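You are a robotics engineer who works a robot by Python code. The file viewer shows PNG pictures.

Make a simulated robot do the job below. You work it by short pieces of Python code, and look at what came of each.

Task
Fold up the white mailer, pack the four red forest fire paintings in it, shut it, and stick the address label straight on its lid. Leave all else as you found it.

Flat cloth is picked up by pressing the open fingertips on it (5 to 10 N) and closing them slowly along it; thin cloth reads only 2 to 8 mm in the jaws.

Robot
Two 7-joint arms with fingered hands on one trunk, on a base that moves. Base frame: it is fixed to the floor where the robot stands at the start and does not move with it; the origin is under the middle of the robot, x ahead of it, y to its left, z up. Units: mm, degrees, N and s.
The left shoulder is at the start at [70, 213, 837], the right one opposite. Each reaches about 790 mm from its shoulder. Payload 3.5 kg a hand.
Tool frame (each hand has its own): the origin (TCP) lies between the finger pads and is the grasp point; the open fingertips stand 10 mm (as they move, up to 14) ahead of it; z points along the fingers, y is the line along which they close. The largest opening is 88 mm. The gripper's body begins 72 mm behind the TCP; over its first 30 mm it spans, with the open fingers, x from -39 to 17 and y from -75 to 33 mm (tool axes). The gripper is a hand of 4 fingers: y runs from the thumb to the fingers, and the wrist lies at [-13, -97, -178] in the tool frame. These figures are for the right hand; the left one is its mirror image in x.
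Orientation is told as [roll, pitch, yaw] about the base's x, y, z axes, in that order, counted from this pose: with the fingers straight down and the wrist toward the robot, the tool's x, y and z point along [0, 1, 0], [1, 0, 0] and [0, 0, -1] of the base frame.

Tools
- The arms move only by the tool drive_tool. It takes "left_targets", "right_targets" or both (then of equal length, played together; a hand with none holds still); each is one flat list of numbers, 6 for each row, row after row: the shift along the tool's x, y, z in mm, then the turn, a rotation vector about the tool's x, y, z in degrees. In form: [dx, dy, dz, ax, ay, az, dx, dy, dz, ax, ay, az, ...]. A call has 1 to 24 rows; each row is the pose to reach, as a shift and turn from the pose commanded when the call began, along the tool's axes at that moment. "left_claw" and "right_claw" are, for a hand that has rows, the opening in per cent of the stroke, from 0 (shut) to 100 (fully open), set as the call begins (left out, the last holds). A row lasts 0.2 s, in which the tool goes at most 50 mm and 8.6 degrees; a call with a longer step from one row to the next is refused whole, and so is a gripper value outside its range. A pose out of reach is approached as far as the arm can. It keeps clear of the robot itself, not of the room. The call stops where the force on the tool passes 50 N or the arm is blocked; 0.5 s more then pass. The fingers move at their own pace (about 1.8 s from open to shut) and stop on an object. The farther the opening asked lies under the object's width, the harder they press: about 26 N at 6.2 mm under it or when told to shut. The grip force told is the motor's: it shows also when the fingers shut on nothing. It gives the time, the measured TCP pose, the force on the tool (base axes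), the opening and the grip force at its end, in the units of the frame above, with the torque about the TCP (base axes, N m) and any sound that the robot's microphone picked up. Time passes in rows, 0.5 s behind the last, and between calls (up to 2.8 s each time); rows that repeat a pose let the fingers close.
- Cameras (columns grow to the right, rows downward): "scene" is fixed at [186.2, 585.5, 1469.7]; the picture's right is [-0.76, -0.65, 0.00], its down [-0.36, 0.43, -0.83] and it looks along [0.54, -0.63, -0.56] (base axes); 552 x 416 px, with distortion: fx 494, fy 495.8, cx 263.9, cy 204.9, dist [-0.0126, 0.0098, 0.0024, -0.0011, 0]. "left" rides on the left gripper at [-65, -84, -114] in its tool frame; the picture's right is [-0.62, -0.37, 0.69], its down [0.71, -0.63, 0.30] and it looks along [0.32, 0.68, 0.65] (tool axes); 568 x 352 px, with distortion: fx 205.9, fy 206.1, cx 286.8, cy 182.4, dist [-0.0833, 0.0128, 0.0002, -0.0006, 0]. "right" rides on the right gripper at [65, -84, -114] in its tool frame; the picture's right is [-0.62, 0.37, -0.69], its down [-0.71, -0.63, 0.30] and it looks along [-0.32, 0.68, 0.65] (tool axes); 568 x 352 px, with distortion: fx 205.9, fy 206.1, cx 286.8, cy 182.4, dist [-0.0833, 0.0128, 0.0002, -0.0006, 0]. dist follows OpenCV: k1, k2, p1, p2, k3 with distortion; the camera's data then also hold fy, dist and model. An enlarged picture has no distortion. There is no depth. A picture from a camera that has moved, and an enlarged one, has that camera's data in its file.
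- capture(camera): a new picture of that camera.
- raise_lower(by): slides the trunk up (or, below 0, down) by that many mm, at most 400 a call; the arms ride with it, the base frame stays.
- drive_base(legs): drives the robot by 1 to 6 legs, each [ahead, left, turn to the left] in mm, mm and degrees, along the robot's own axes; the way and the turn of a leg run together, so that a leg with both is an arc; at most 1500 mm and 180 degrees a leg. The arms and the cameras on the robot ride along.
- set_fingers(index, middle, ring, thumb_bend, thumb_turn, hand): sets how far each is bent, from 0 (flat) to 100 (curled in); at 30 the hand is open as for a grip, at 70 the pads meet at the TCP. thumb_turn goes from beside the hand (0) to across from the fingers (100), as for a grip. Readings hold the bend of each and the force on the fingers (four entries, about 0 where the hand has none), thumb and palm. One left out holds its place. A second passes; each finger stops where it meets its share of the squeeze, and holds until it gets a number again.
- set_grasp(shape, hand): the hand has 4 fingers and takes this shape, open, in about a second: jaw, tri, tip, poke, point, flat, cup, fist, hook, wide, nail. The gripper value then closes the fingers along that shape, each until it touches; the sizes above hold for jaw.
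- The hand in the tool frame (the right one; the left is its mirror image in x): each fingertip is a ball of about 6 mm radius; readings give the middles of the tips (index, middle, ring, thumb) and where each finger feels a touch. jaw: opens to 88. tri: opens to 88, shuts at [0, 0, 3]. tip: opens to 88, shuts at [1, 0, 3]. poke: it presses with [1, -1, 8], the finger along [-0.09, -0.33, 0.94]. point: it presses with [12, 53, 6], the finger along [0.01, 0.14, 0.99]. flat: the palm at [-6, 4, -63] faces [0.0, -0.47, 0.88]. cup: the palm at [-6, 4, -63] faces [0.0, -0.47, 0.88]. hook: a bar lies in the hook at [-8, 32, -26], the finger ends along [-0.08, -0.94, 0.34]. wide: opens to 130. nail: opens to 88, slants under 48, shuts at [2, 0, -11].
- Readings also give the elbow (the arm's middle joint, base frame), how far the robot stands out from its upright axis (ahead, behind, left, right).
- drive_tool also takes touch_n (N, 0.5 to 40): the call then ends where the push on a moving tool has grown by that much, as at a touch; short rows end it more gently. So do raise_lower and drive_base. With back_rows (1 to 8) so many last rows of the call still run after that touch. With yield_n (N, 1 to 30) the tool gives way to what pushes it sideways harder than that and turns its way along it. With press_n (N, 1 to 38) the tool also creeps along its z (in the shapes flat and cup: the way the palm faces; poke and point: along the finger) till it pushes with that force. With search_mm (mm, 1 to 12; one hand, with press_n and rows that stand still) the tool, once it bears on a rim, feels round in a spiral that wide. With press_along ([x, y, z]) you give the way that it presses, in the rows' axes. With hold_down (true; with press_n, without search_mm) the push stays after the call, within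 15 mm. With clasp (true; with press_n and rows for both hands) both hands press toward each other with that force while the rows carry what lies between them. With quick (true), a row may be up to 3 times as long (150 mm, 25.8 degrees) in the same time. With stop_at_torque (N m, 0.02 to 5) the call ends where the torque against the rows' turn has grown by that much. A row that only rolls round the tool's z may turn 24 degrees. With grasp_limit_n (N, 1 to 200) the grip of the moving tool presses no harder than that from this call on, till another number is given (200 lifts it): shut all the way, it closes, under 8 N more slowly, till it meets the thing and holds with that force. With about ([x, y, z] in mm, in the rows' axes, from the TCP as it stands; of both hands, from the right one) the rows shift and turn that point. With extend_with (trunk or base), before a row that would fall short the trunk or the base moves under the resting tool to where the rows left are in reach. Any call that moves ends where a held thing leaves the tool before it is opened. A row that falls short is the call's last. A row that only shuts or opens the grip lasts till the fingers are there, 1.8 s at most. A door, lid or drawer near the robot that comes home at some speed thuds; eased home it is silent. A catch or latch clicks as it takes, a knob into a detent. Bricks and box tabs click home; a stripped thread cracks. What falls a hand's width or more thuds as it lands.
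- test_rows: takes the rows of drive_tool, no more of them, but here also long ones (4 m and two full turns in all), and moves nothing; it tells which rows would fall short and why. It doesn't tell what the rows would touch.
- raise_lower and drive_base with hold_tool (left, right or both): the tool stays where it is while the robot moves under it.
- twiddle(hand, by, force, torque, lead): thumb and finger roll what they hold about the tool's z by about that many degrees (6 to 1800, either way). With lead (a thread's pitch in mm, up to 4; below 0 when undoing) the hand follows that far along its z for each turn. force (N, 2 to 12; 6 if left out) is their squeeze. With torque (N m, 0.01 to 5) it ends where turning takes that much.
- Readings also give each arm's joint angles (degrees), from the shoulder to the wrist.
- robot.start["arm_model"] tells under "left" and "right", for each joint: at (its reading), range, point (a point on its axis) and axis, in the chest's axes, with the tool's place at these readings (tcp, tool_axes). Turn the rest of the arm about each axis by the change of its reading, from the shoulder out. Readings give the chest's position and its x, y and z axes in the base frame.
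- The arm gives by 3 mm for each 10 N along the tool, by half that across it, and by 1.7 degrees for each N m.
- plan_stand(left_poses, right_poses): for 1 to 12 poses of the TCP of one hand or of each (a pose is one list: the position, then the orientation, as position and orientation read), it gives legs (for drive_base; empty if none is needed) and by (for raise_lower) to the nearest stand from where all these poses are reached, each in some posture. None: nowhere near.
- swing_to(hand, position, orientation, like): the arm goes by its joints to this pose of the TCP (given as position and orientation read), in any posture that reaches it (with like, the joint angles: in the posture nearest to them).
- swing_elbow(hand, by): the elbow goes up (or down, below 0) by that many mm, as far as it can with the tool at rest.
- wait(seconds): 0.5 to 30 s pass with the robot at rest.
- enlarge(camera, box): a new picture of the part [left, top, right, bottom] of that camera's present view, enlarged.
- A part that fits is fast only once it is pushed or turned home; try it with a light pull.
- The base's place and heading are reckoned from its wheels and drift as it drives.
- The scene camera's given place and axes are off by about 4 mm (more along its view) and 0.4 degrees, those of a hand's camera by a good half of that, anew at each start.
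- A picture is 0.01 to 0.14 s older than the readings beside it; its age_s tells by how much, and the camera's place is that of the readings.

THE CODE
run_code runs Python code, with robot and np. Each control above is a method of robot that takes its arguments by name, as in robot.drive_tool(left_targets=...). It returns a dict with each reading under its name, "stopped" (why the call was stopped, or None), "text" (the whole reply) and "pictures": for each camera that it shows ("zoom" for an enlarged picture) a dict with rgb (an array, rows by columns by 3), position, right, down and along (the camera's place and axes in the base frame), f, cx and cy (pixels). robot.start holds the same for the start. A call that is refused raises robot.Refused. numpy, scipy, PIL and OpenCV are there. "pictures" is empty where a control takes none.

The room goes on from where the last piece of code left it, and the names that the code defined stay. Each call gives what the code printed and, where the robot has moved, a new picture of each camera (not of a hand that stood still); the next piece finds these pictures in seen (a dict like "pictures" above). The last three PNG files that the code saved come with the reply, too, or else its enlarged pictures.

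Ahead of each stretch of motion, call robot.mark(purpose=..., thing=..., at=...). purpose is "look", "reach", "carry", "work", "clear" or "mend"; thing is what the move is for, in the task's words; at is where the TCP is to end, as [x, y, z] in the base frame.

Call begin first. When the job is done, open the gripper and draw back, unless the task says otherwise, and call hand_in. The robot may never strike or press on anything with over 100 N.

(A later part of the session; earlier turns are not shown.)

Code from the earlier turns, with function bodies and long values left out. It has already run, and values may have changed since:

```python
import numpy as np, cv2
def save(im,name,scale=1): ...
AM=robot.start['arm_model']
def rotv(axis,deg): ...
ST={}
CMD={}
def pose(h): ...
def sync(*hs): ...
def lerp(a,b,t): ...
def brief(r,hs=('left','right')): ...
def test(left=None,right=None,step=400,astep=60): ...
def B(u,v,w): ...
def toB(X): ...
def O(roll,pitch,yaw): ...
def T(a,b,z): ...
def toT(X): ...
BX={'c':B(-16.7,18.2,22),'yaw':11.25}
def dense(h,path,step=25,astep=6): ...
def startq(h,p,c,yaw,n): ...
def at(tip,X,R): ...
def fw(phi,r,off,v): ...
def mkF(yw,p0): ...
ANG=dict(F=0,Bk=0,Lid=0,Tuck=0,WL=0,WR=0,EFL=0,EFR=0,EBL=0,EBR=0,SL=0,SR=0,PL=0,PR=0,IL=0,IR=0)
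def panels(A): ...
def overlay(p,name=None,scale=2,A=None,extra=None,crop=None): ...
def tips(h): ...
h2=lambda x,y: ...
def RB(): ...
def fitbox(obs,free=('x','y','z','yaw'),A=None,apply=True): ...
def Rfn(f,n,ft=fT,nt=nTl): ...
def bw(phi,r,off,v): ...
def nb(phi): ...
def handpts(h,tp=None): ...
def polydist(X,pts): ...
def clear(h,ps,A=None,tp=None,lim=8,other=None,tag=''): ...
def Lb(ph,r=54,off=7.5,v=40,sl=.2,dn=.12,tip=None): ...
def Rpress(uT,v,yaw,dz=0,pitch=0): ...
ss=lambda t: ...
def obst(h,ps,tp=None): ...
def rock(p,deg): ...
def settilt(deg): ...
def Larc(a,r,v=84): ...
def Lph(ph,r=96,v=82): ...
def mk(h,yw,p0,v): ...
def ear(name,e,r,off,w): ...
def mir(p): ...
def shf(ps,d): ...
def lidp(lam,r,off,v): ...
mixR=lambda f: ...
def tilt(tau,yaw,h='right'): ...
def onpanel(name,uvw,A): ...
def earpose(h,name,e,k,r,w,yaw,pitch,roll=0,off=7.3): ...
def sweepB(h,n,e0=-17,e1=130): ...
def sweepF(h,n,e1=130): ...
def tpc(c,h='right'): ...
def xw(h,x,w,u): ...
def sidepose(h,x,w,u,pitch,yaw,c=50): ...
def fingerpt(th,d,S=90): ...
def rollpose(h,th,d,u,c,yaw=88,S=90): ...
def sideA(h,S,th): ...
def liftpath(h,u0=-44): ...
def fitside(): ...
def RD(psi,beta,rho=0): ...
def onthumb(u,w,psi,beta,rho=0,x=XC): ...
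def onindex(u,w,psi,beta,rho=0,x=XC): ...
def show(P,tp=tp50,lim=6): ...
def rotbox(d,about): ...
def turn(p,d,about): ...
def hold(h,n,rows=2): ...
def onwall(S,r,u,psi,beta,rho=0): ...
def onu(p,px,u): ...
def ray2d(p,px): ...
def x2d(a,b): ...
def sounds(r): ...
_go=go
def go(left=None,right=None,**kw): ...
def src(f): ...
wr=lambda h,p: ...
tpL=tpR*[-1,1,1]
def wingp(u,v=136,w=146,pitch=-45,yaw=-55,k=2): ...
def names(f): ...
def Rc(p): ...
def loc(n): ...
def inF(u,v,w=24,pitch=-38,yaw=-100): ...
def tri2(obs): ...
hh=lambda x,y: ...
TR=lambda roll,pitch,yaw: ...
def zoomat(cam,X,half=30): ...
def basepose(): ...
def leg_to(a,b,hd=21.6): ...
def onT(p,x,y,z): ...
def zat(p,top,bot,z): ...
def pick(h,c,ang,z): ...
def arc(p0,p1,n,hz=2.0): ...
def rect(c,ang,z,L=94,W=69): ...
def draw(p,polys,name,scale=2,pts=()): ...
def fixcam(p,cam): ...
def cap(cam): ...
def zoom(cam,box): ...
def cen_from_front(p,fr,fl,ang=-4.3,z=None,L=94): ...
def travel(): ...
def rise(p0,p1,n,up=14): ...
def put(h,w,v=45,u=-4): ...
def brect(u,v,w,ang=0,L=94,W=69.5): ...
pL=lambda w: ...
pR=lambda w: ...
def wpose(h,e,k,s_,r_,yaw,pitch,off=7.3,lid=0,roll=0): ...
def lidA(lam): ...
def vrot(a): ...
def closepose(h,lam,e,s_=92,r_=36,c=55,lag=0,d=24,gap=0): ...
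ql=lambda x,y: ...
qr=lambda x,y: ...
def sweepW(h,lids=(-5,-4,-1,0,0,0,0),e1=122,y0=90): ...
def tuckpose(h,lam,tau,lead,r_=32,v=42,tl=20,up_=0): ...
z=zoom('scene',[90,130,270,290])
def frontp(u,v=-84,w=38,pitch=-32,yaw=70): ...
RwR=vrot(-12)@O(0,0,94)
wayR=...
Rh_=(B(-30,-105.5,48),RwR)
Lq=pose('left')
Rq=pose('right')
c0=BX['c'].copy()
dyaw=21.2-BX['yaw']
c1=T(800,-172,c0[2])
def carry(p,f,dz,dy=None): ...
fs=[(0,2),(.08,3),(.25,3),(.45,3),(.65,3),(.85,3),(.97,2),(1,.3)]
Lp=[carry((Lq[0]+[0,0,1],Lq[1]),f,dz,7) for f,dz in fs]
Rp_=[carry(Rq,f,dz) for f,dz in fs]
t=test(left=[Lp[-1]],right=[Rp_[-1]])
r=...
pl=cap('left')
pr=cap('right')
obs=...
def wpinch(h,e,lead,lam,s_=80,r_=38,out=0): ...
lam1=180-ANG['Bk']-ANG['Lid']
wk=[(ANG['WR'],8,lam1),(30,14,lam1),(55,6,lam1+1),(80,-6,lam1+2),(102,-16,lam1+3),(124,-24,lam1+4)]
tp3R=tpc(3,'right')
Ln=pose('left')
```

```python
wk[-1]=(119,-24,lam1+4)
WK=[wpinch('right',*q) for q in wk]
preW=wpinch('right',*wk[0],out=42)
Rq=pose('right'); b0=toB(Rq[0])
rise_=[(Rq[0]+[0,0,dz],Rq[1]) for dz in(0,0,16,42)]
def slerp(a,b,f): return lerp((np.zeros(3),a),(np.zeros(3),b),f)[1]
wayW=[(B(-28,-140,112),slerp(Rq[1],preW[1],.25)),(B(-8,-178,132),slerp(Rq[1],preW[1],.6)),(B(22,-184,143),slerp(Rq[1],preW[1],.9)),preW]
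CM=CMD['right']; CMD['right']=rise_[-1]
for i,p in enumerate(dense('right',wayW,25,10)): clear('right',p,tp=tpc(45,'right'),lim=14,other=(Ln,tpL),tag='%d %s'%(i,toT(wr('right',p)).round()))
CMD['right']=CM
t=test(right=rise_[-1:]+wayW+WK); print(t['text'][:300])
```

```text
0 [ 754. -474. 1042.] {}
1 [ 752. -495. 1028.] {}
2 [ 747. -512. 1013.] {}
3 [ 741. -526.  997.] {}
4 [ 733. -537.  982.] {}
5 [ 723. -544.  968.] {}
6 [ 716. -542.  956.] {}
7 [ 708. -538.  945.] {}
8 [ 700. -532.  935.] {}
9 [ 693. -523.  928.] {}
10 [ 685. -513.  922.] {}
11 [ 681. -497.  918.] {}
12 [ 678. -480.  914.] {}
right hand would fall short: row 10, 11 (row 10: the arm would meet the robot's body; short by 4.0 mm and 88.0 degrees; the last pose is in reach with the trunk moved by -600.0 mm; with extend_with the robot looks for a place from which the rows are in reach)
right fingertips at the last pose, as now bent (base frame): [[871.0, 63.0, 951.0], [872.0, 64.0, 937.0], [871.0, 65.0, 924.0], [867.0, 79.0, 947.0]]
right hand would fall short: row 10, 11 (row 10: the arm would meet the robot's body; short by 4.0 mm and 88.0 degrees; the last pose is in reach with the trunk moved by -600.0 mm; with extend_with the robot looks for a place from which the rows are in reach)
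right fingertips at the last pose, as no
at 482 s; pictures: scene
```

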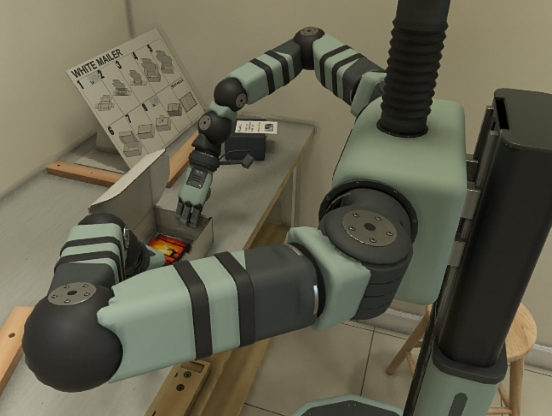

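```python
def wfing(h,e,eh,lam,c,s_=72,r_=41):
    sg=1 if h=='right' else -1; n='WR' if h=='right' else 'WL'
    X=onpanel(n,(135.5+s_,-sg*(96.8+r_),-7.6),{**ANG,n:e,'Lid':lidA(lam)})
    return at(tpc(c,h)[1],X,wpinch(h,eh,0,lam)[1])
wk=[(ANG['WR'],8,lam1),(30,12,lam1),(48,4,lam1+1),(66,-6,lam1+2)]
WK=[wpinch('right',*q) for q in wk]
wf=[(70,58,lam1+2,50,71,38),(88,54,lam1+3,50),(105,50,lam1+4,50),(123,48,lam1+5,50)]
WF=[wfing('right',*q) for q in wf]
for q,p in zip(wf,WF): clear('right',p,A={**ANG,'WR':q[0],'Lid':lidA(q[2])},tp=tpc(50,'right'),lim=16,other=(Ln,tpL),tag='e%d tcp %s'%(q[0],toB(p[0]).round()))
t=test(right=rise_[-1:]+wayW+WK+WF); print(t['text'][:300])
```

```text
e70 tcp [ 13. -92. 143.] {'WR:index2': -1, 'WR:middle2': -1, 'WR:ring2': -1, 'WR:index1': 13}
e88 tcp [  5. -82. 145.] {'WR:index2': -1, 'WR:middle2': -1, 'WR:ring2': 0}
e105 tcp [  5. -71. 146.] {'WR:index2': -1, 'WR:middle2': -1, 'WR:ring2': 1}
e123 tcp [  9. -58. 147.] {'WR:index2': -1, 'WR:middle2': -1, 'WR:ring2': 1}
every row is in reach
right fingertips at the last pose, as now bent (base frame): [[847.0, 75.0, 953.0], [847.0, 77.0, 939.0], [845.0, 75.0, 926.0], [832.0, 84.0, 949.0]]
every row is in reach
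right fingertips at the last pose, as now bent (base frame): [[847.0, 75.0, 953.0], [847.0, 77.0, 939.0], [845.0, 75.0, 926.0], [832.0, 84.0, 949.0]]
at 482 s; pictures: scene
```

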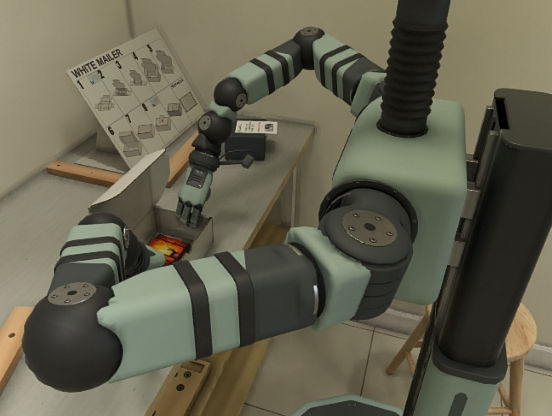

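```python
robot.mark(purpose='reach',thing='white mailer (right lid wing)',at=[float(x) for x in preW[0]])
sync('right')
r=go(right=rise_,right_claw=42,quiet=True)
r=go(right=dense('right',wayW,30,8.3)); print(toT(np.array(ST['right_elbow'])))
pl=cap('left'); overlay(pl,'l.png',scale=2); pr=cap('right'); overlay(pr,'r.png',scale=2)
```

```text
t 491.8 stopped: None
  right [904.7, -23.3, 946.3] [92.9, -6.5, -1.0] F [0.2, 0.1, -0.1] T [0.02, 0.02, -0.03] w 37.7 ff [0.0, 0.0, 0.1, 0.0, 0.1, 0.1] q [59.2, 71.3, 75.3, 116.3, -45.6, 2.5, -30.8]
  > left_touch: [[-2.9, 0.4, 1.4], [9.6, -1.3, 1.8], [23.9, -1.9, -0.3], [2.4, -10.1, 1.7]]
  > right joints allow a turn about the tool's z of: [250.0, -100.0]
  resync right
[ 494.98906962 -654.04711677 1040.1       ]
at 492 s; pictures: scene, right, l.png, r.png
```

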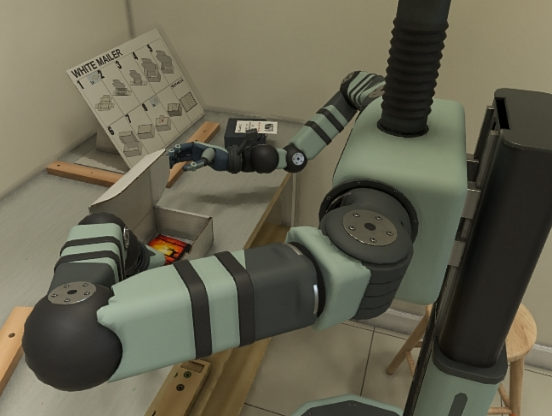

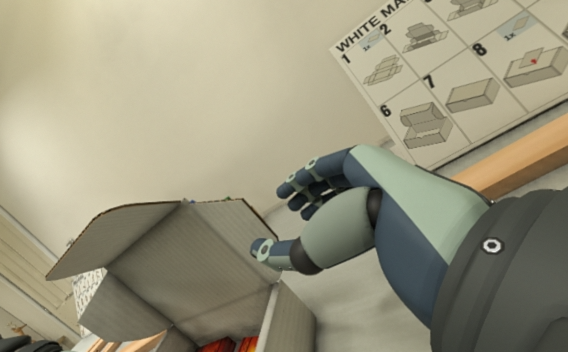

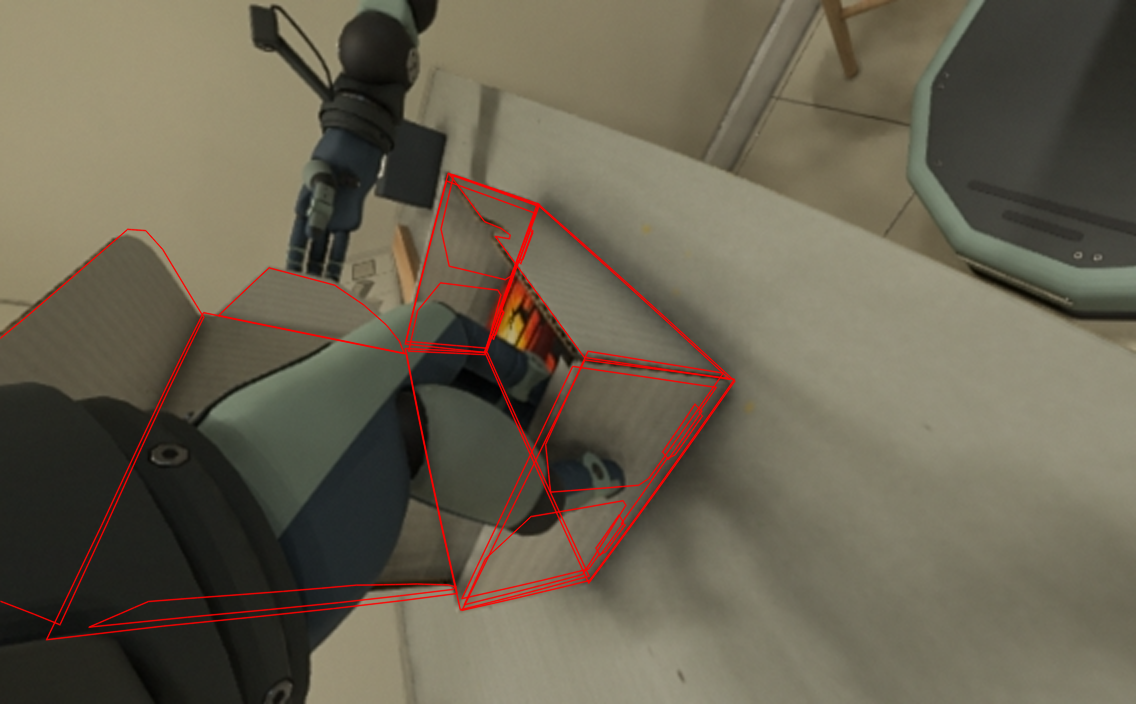

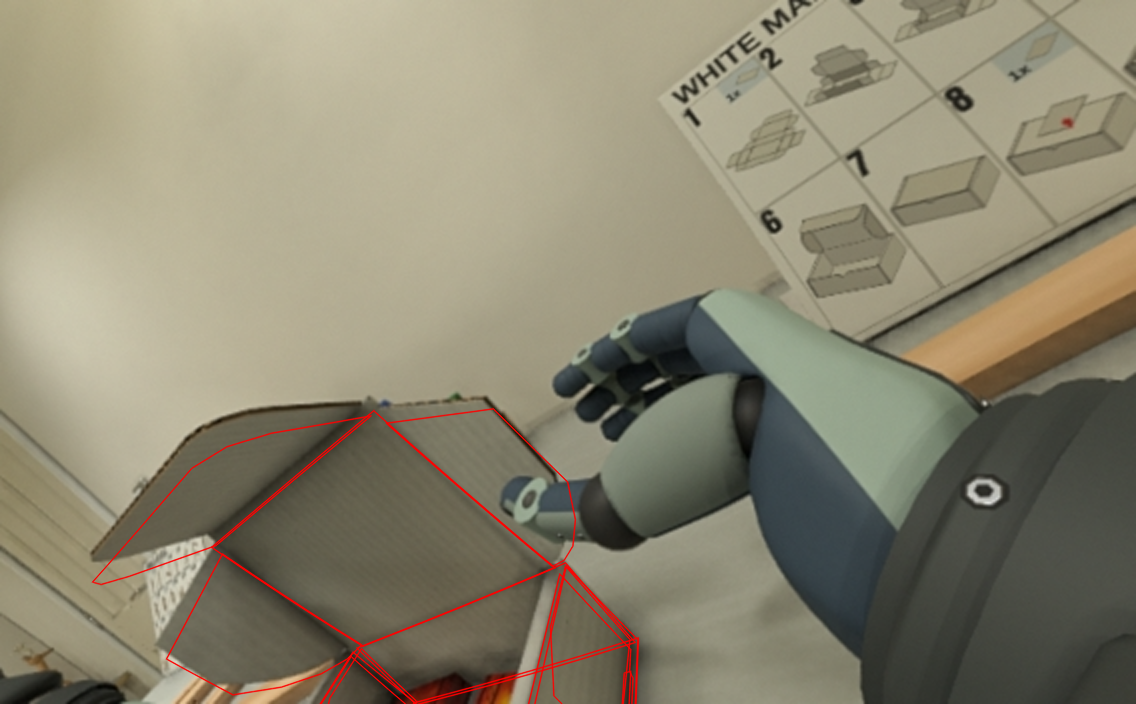

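```python
ANG['Tuck']=55
r=go(right=[lerp(CMD['right'],WK[0],f) for f in(.5,.9,1)],right_claw=28,quiet=True)
r=go(right=[WK[0]]*4,right_claw=0,grasp_limit_n=14,quiet=True); print(r['right_finger forces'],r['right_contact_force'])
robot.mark(purpose='work',thing='white mailer (fold the right lid wing in)',at=[float(x) for x in WF[-1][0]])
r=go(right=dense('right',WK[1:],6,4),touch_n=7)
A={**ANG,'WR':66,'Lid':lidA(lam1+2)}
pl=cap('left'); overlay(pl,'l.png',scale=2,A=A); pr=cap('right'); overlay(pr,'r.png',scale=2,A=A)
```

```text
resync right
[1.2, 1.5, 0.7, 0.2, 3.1, 0.0] [0.1, -1.4, 0.1]
  off right 3.9 0.6
t 496.3 stopped: None
  right [873.5, 30.8, 946.7] [94.1, -2.6, -39.9] F [1.2, -3.4, 1.2] T [-0.08, -0.04, -0.05] w 0.0 ff [8.7, 4.3, 4.6, 0.0, 14.4, 0.0] q [19.6, 26.4, 110.2, 125.3, -84.0, 24.7, -101.9]
  > left_touch: [[-2.9, 0.1, 1.3], [9.8, -1.4, 1.8], [23.3, -1.0, -0.2], [3.4, -9.8, 1.8]]
  > right_touch: [[4.1, 0.5, 4.1], [-8.9, -0.6, 3.7], [-22.9, -1.2, 0.7], [0.1, -3.7, 2.1]]
  > right joints allow a turn about the tool's z of: [50.0, -140.0]
at 496 s; pictures: scene, right, l.png, r.png
```

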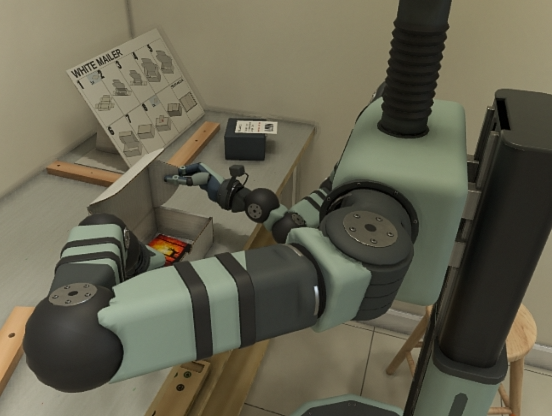

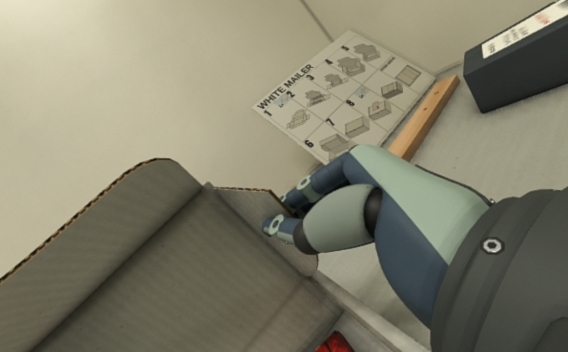

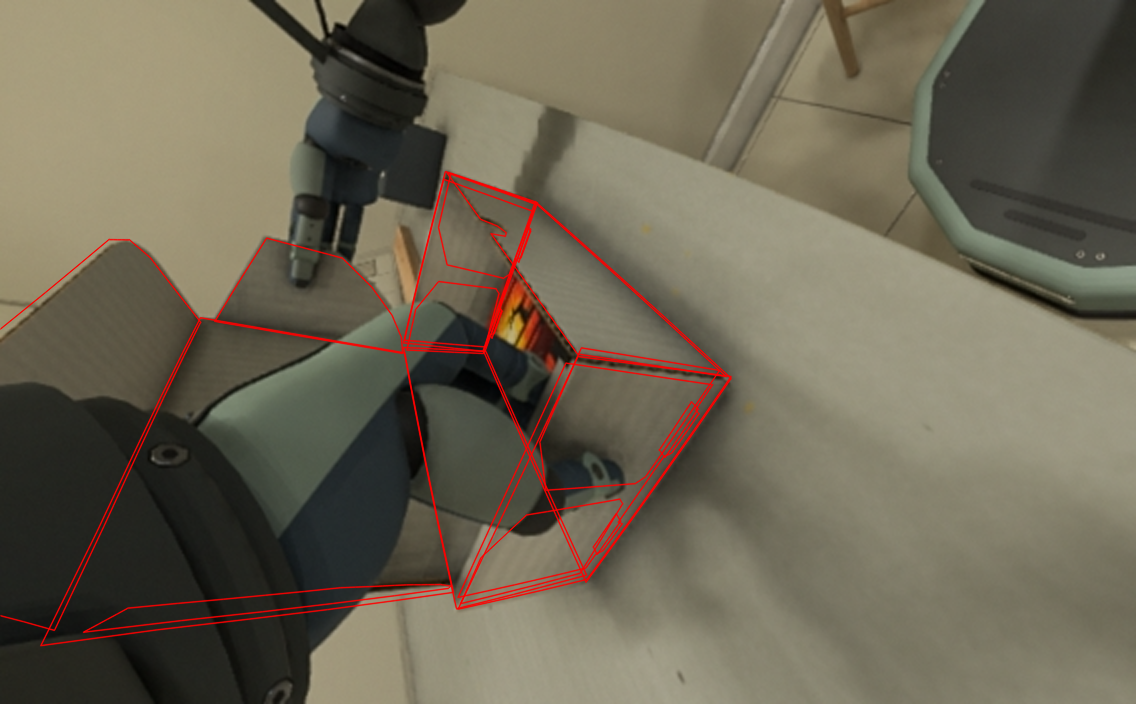

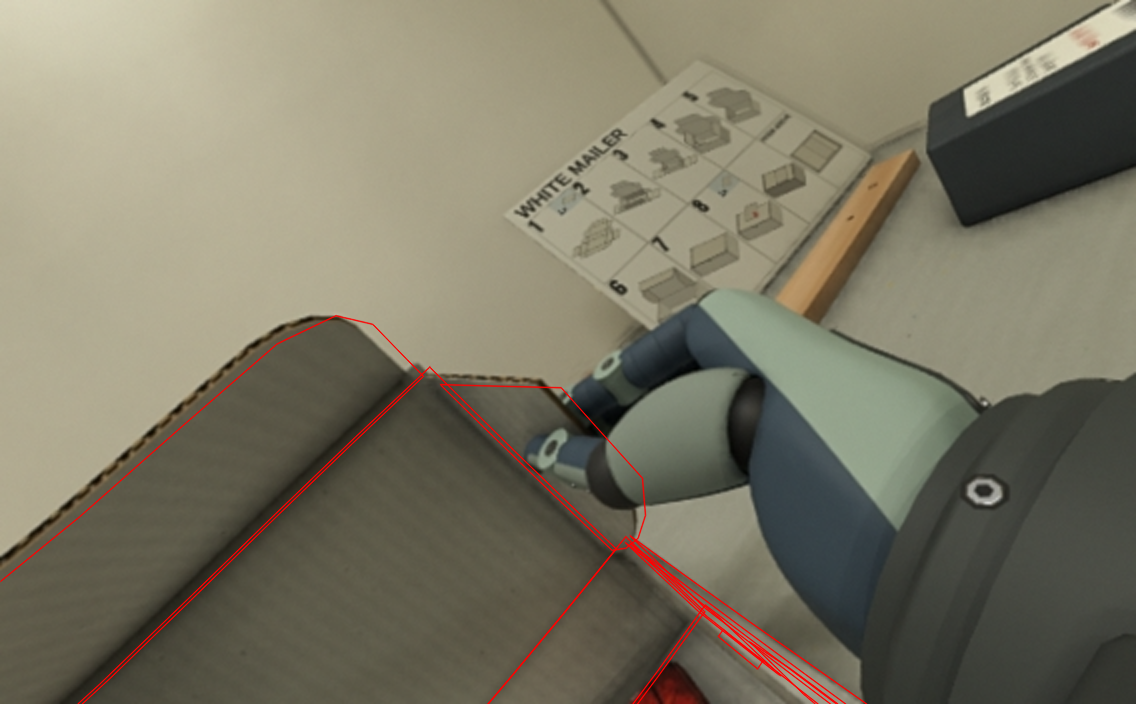

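```python
import time, inspect
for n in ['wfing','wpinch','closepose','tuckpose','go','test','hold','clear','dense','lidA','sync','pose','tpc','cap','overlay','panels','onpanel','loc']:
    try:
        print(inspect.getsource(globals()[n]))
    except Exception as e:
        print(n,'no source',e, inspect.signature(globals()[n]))
print(ANG,BX,lam1)
print(len(WF),len(WK))
```

```text
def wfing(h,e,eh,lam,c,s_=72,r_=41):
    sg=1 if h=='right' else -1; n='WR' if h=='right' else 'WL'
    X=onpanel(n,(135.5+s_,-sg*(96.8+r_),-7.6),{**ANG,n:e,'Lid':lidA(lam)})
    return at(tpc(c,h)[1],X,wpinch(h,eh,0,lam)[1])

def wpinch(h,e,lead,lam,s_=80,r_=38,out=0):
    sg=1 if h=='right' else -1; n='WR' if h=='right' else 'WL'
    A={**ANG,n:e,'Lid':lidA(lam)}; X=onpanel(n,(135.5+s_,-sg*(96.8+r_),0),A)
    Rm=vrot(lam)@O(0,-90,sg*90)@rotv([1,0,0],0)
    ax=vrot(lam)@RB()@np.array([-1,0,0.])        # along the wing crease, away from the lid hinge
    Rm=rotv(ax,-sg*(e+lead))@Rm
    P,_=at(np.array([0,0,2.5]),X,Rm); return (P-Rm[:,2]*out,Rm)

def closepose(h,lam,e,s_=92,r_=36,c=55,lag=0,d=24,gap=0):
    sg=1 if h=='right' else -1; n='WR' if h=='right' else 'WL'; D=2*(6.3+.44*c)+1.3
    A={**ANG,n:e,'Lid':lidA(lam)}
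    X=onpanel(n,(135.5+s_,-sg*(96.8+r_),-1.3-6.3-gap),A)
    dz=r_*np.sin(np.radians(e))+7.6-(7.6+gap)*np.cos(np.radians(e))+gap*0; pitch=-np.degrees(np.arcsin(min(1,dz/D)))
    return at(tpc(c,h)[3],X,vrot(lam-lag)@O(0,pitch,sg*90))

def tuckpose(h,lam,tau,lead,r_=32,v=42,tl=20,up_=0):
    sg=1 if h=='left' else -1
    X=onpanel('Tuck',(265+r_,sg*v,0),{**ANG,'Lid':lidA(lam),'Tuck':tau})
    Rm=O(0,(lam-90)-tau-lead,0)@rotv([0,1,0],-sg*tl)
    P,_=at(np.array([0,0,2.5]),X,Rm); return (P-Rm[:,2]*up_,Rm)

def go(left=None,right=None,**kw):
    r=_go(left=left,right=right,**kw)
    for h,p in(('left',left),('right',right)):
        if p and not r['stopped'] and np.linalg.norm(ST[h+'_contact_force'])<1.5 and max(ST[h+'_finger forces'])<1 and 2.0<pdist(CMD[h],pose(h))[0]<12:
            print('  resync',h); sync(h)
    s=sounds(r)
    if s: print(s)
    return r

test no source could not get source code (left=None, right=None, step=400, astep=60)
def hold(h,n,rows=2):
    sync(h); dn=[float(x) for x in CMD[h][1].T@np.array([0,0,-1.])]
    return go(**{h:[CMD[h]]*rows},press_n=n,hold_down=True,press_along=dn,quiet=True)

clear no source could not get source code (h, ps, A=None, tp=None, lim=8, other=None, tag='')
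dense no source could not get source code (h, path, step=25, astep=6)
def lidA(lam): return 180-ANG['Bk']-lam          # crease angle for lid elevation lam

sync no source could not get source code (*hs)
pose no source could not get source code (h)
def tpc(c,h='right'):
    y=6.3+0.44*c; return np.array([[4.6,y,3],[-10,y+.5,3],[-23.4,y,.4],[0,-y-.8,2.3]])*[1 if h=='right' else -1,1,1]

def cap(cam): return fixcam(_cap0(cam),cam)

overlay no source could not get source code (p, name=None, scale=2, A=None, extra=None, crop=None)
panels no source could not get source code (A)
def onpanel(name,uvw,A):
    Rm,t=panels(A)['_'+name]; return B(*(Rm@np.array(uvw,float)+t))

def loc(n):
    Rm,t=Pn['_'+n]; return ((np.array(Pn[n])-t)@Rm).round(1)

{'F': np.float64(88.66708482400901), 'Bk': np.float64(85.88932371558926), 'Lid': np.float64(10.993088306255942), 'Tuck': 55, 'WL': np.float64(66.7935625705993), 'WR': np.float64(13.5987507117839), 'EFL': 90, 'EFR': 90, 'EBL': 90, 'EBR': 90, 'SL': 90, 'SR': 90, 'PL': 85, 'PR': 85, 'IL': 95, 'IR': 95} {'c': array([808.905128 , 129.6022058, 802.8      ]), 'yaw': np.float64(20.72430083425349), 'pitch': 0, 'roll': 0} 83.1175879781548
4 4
at 496 s; pictures: none, as the robot has not moved
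```

```python
ps=cap('scene'); pl=cap('left'); pr=cap('right')
overlay(pl,'oL',scale=2); overlay(pr,'oR',scale=2)
z=zoomat('scene',B(0,0,80)+np.array([22,25,0]),90); save(z,'zS')
for h in('left','right'):
    print(h,pose(h)[0].round(1),toB(pose(h)[0]).round(1),ST[h+'_joint angles'] if h+'_joint angles' in ST else '')
print([k for k in ST.keys()])
for p in WF: print(toB(p[0]).round(1),(RB().T@p[1]).round(2).tolist())
for p in WK: print(toB(p[0]).round(1),(RB().T@p[1]).round(2).tolist())
```

```text
Traceback (most recent call last):
  File "code289", line 2, in <module>
    overlay(pl,'oL',scale=2); overlay(pr,'oR',scale=2)
    ~~~~~~~^^^^^^^^^^^^^^^^^
ValueError: unknown file extension:
at 496 s; pictures: none, as the robot has not moved
```

```python
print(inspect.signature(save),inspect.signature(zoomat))
overlay(pl,'oL.png',scale=2); overlay(pr,'oR.png',scale=2)
z=zoomat('scene',B(0,0,80)+np.array([22,25,0]),90); save(z,'zS.png')
for h in('left','right'):
    print(h,pose(h)[0].round(1),toB(pose(h)[0]).round(1))
print([k for k in ST.keys()])
for p in WF: print(toB(p[0]).round(1),(RB().T@p[1]).round(2).tolist())
for p in WK: print(toB(p[0]).round(1),(RB().T@p[1]).round(2).tolist())
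```

```text
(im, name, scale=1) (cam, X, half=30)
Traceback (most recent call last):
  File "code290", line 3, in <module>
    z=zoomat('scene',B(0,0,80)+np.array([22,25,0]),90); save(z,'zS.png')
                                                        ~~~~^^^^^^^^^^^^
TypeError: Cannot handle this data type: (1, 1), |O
at 496 s; pictures: oL.png, oR.png
```

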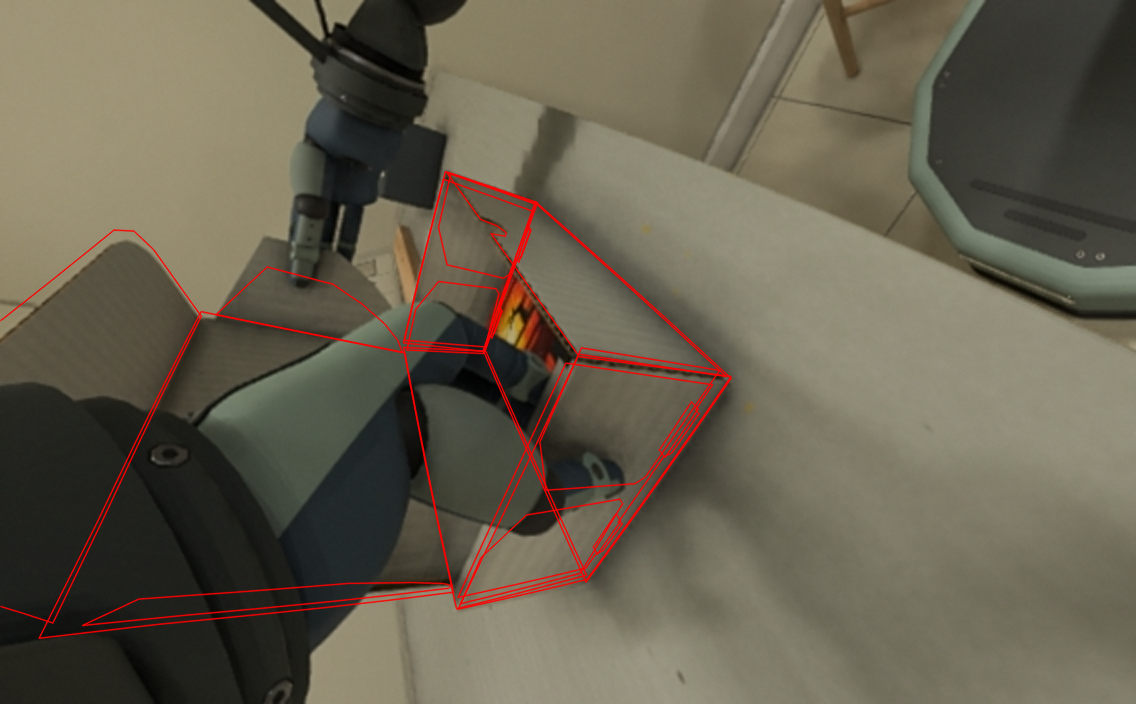

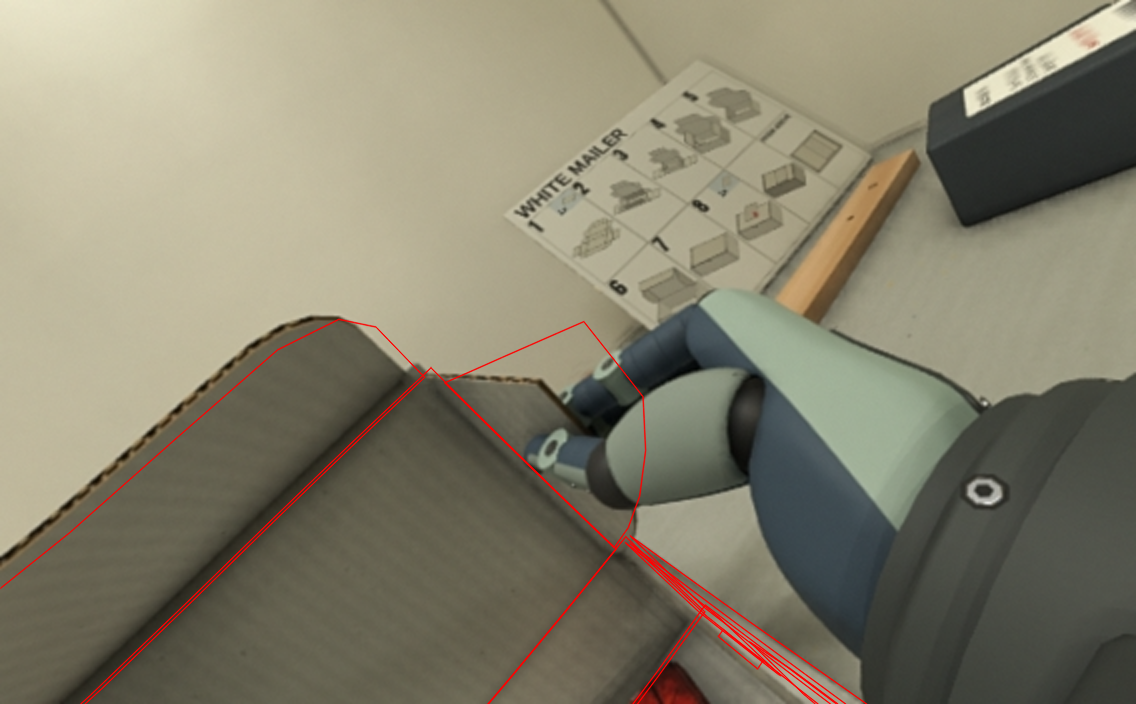

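```python
save(z['rgb'],'zS.png'); save(ps['rgb'],'S.png',2)
for h in('left','right'):
    print(h,pose(h)[0].round(1),toB(pose(h)[0]).round(1))
print([k for k in ST.keys()])
for p in WF: print(toB(p[0]).round(1),(RB().T@p[1]).round(2).tolist())
for p in WK: print(toB(p[0]).round(1),(RB().T@p[1]).round(2).tolist())
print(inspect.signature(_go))
```

```text
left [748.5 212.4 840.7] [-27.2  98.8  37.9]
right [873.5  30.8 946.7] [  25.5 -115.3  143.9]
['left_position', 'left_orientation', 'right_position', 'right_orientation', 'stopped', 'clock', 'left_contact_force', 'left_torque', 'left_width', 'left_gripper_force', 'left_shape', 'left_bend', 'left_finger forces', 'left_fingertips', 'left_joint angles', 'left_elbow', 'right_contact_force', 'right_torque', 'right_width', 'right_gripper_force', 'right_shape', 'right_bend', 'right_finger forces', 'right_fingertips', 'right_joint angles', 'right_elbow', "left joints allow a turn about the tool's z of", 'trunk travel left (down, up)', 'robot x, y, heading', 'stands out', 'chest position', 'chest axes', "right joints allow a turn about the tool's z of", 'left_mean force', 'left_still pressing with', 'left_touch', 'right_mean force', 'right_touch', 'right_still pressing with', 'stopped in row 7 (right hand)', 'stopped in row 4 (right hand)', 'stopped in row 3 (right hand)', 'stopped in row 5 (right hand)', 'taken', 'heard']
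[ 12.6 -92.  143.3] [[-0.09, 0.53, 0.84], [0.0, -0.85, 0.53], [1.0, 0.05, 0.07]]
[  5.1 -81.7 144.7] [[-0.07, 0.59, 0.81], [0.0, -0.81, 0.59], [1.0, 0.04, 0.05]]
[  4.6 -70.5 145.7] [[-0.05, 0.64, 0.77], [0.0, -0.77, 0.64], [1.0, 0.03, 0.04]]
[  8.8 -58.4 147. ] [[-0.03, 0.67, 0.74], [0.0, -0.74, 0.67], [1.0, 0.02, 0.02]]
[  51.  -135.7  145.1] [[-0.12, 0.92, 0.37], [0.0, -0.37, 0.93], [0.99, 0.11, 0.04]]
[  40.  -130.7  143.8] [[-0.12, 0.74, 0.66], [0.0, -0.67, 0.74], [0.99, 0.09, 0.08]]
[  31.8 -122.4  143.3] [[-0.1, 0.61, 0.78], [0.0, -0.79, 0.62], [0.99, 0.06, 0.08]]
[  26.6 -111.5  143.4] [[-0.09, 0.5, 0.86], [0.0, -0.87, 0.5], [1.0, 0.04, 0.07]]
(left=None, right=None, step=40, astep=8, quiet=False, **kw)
at 496 s; pictures: zS.png, S.png
```

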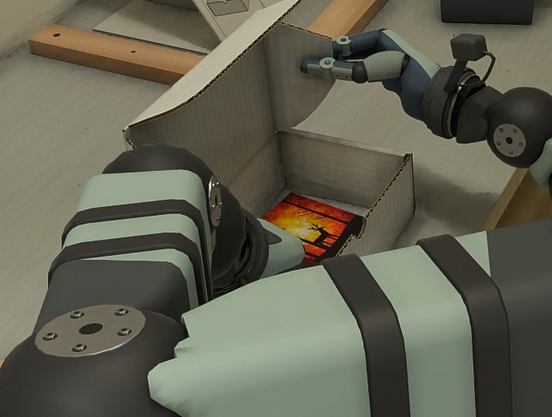

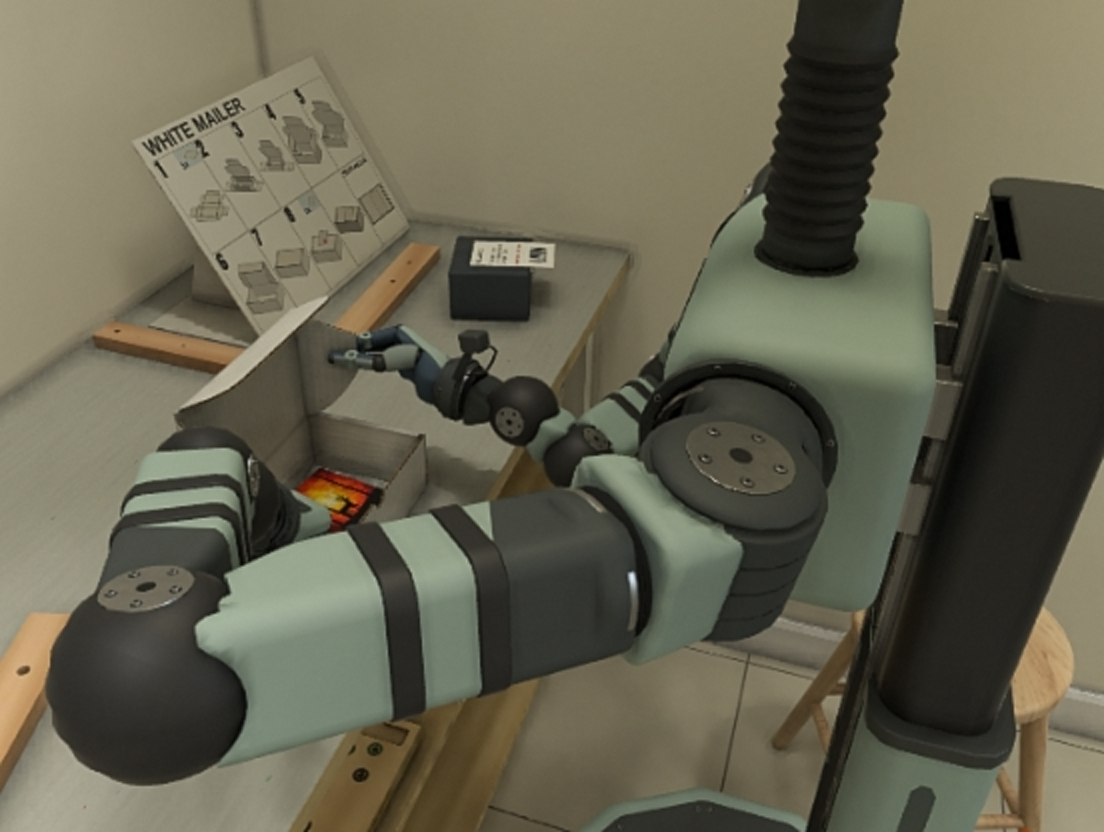

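```python
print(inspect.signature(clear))
for p,e in zip(WF,(70,88,105,123)):
    A={**ANG,'WR':e}
    print(e, clear('right',p,A=A,tp=tpc(50,'right'),lim=12,tag=str(e)))
    print('   tips',[toB(p[0]+p[1]@t).round(0).tolist() for t in tpc(50,'right')])
print(test(right=WF))
print(ST['right_joint angles'],ST['right_contact_force'],ST['left_contact_force'],ST['left_still pressing with'])
print(toB(CMD['right'][0]).round(1),toB(pose('right')[0]).round(1))
print(np.round([toB(t) for t in tips('right')],1))
```

```text
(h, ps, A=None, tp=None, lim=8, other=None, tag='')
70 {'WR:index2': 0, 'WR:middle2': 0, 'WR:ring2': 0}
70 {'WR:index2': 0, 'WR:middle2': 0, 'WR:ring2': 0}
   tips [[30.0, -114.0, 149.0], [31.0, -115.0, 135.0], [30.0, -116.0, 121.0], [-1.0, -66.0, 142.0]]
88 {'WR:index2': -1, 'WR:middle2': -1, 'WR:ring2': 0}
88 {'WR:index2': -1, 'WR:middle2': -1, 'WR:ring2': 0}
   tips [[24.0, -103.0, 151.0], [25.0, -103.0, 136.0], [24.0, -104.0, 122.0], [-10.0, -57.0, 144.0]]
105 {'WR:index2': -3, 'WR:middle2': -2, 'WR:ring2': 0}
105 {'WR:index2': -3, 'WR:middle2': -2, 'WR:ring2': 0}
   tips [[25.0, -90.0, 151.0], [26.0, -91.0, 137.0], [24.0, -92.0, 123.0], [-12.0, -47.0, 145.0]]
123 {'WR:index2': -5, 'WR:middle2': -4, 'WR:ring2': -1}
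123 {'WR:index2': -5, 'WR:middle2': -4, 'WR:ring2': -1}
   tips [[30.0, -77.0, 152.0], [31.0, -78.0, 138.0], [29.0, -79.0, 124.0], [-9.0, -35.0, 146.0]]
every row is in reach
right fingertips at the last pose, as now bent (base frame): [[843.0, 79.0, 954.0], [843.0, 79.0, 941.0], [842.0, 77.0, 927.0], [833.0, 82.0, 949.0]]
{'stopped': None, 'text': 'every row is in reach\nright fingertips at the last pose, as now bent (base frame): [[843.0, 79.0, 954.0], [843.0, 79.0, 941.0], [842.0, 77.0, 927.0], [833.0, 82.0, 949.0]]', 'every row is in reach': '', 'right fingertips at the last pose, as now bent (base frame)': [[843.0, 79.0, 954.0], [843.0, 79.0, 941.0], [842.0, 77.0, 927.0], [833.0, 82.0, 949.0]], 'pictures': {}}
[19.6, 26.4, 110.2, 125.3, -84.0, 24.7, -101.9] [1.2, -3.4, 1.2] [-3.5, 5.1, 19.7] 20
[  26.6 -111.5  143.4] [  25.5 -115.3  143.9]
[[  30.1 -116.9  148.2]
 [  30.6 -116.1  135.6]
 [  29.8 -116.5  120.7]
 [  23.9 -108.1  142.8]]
at 496 s; pictures: scene
```

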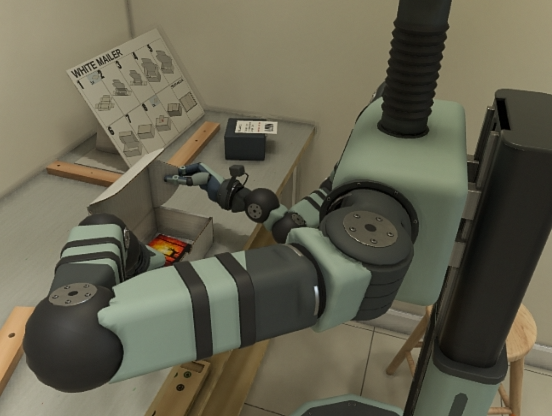

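```python
robot.mark(purpose='work',thing='right lid wing of the white mailer',at=[float(x) for x in WF[-1][0]])
p0=CMD['right']
pth=[lerp(p0,WF[0],t) for t in (.25,.5,.75,1.)]
r=go(right=pth+WF[1:],right_claw=50,grasp_limit_n=200,touch_n=10)
print(r['stopped']); print(np.round([toB(t) for t in tips('right')],1), ST['right_contact_force'],ST['left_contact_force'],ST['right_finger forces'])
overlay(cap('left'),'oL.png',A={**ANG,'WR':120}); overlay(cap('right'),'oR.png',A={**ANG,'WR':120})
```

```text
t 499.1 stopped: None
  right [838.9, 78.1, 950.7] [91.5, -1.3, -27.6] F [0.4, -2.6, -0.3] T [0.03, 0.02, -0.02] w 43.5 ff [0.1, 1.8, 0.1, 0.0, 0.0, 0.1] q [12.7, 24.0, 116.9, 130.2, -66.9, 28.4, -101.9]
  > left_touch: [[-2.9, -0.4, 1.2], [9.9, -0.6, 1.6], [23.2, -1.0, 0.0], [3.0, -10.1, 1.2]]
  > right_touch: [-, [-12.5, 26.9, 10.8], -, -]
  > right joints allow a turn about the tool's z of: [40.0, -150.0]
None
[[ 30.9 -77.1 154.2]
 [ 30.3 -76.9 139.6]
 [ 29.1 -79.4 125. ]
 [ -7.5 -36.  147.6]] [0.4, -2.6, -0.3] [-2.3, 2.9, 18.4] [0.1, 1.8, 0.1, 0.0, 0.0, 0.1]
at 499 s; pictures: scene, right, oL.png, oR.png
```

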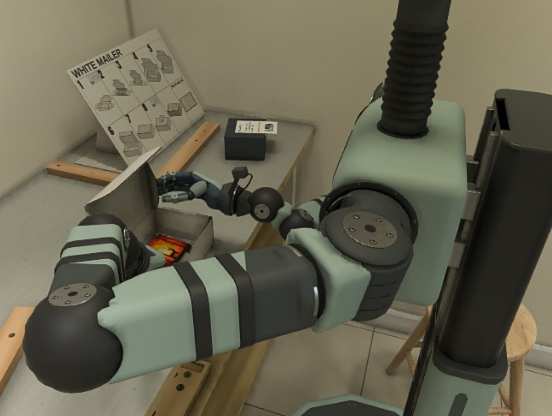

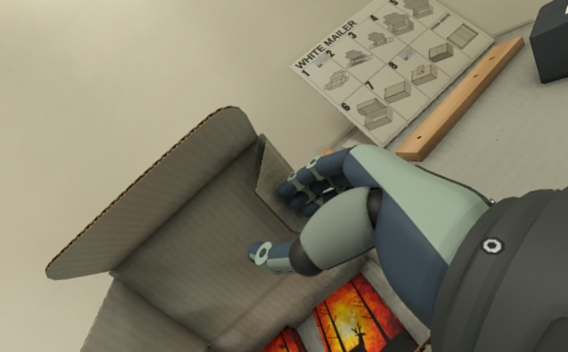

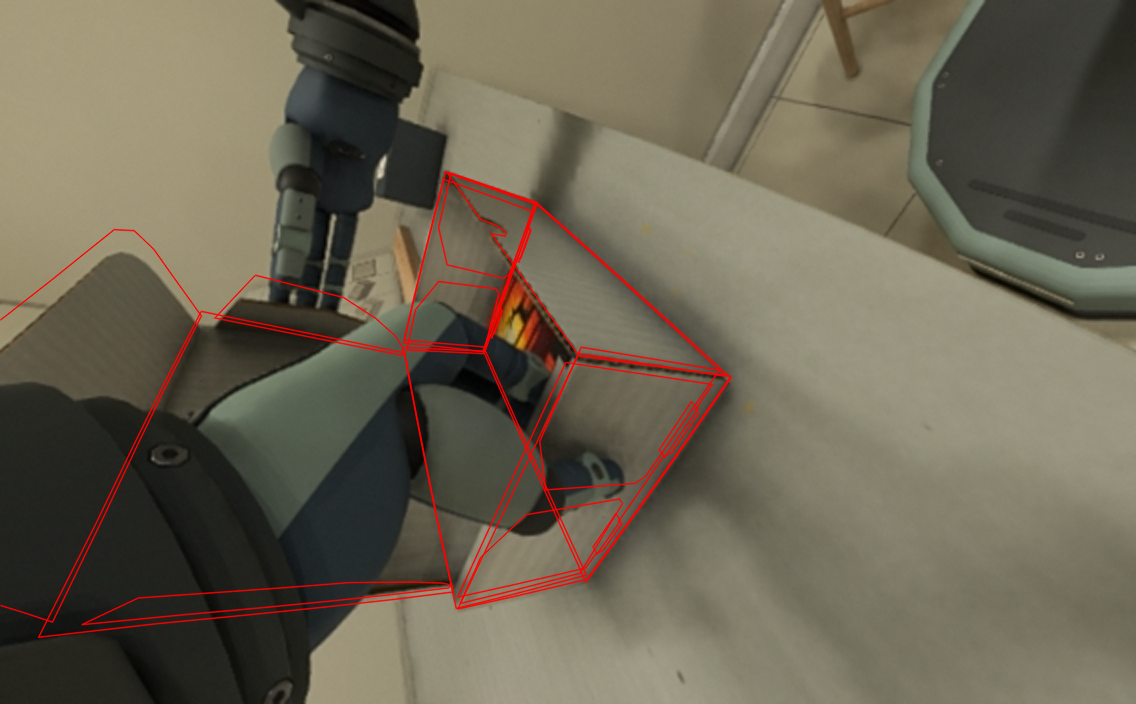

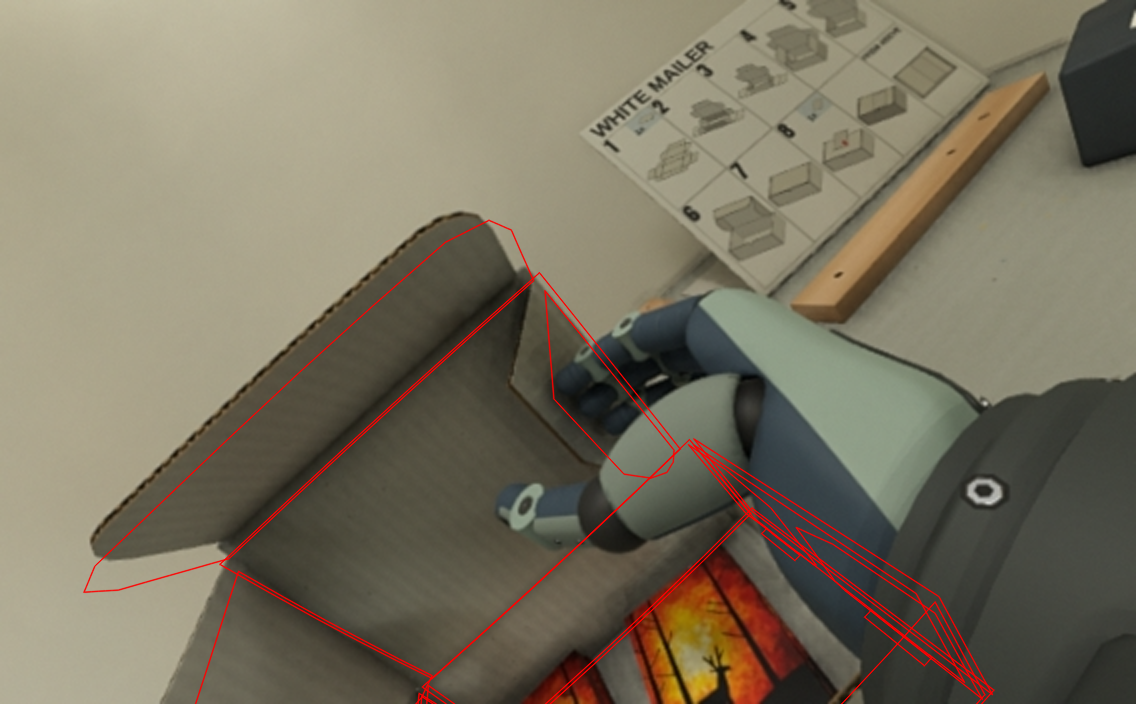

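```python
for h in('right','left'):
    for lam,lag in((83,25),(83,12),(83,0),(65,10),(65,0),(45,0),(32,0)):
        p=closepose(h,lam,97,lag=lag)
        A={**ANG,'WR':97,'WL':97,'Lid':lidA(lam),'Tuck':55}
        w=wr(h,p)
        print(h,lam,lag,'tcp',toB(p[0]).round(0),'wrist',np.round(w[0] if isinstance(w,tuple) else w,0))
        clear(h,p,A=A,tp=tpc(55,h),lim=6,tag='   ')
```

```text
right 83 25 tcp [ 43. -77. 166.] wrist [997. -90. 988.]
    {'Lid:index2': -7, 'Lid:middle2': -1, 'WR:thumb2': -1, 'Tuck:index2': 5, 'Lid:ring2': 6}
right 83 12 tcp [ 46. -77. 161.] wrist [1002.  -88.  970.]
    {'Lid:index2': -4, 'WR:thumb2': -1, 'Lid:middle2': 0, 'Lid:ring2': 4}
right 83 0 tcp [ 47. -77. 157.] wrist [1003.  -87.  953.]
    {'Lid:index2': -2, 'Lid:middle2': -1, 'WR:thumb2': -1, 'Lid:ring2': 0}
right 65 10 tcp [ 18. -77. 148.] wrist [972. -99. 973.]
    {'Lid:index2': -3, 'WR:thumb2': -1, 'Lid:middle2': 0, 'Lid:ring2': 4}
right 65 0 tcp [ 20. -77. 145.] wrist [977. -97. 959.]
    {'Lid:index2': -2, 'Lid:middle2': -1, 'WR:thumb2': -1, 'Lid:ring2': 0}
right 45 0 tcp [ -3. -77. 122.] wrist [ 948. -108.  956.]
    {'Lid:index2': -2, 'Lid:middle2': -1, 'WR:thumb2': -1, 'Lid:ring2': 0}
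right 32 0 tcp [-13. -77. 104.] wrist [ 931. -115.  948.]
    {'Lid:index2': -2, 'Lid:middle2': -1, 'WR:thumb2': -1, 'Lid:ring2': 0}
left 83 25 tcp [ 43.  77. 166.] wrist [805. 418. 988.]
    {'Lid:index2': -7, 'Lid:middle2': -1, 'WL:thumb2': -1, 'Tuck:index2': 5, 'Lid:ring2': 6}
left 83 12 tcp [ 46.  77. 161.] wrist [809. 420. 970.]
    {'Lid:index2': -4, 'WL:thumb2': -1, 'Lid:middle2': 0, 'Lid:ring2': 4}
left 83 0 tcp [ 47.  77. 157.] wrist [810. 421. 953.]
    {'Lid:index2': -2, 'Lid:middle2': -1, 'WL:thumb2': -1, 'Lid:ring2': 0}
left 65 10 tcp [ 18.  77. 148.] wrist [780. 409. 973.]
    {'Lid:index2': -3, 'WL:thumb2': -1, 'Lid:middle2': 0, 'Lid:ring2': 4}
left 65 0 tcp [ 20.  77. 145.] wrist [785. 411. 959.]
    {'Lid:index2': -2, 'Lid:middle2': -1, 'WL:thumb2': -1, 'Lid:ring2': 0}
left 45 0 tcp [ -3.  77. 122.] wrist [756. 400. 956.]
    {'Lid:index2': -2, 'Lid:middle2': -1, 'WL:thumb2': -1, 'Lid:ring2': 0}
left 32 0 tcp [-13.  77. 104.] wrist [738. 393. 948.]
    {'Lid:index2': -2, 'Lid:middle2': -1, 'WL:thumb2': -1, 'Lid:ring2': 0}
at 499 s; pictures: none, as the robot has not moved
```

```python
print(robot.start['arm_model']['right'] if False else '')
for j in AM['right']['joints'] if 'joints' in AM['right'] else []: print(j)
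def sh(d,off): return d
for h in('right','left'):
    pth=[closepose(h,83,80,lag=20,gap=25),closepose(h,83,97,lag=20),closepose(h,65,97,lag=10),closepose(h,45,97),closepose(h,32,97)]
    print(h); test(**{h:pth})
print(ST['chest position'],ST['left_joint angles'],ST['right_joint angles'],ST['left_elbow'],ST['right_elbow'])
```

```text
right
every row is in reach
right fingertips at the last pose, as now bent (base frame): [[821.0, 74.0, 923.0], [832.0, 78.0, 916.0], [845.0, 81.0, 911.0], [820.0, 30.0, 888.0]]
left
every row is in reach
left fingertips at the last pose, as now bent (base frame): [[768.0, 193.0, 899.0], [778.0, 196.0, 891.0], [789.0, 202.0, 886.0], [763.0, 203.0, 886.0]]
[371.0, -34.4, 1105.3] [99.3, 48.9, 69.5, 116.6, 36.3, -4.0, -121.5] [12.7, 24.0, 116.9, 130.2, -66.9, 28.4, -101.9] [484.0, 456.0, 1130.8] [614.1, -271.9, 834.1]
at 499 s; pictures: scene
```

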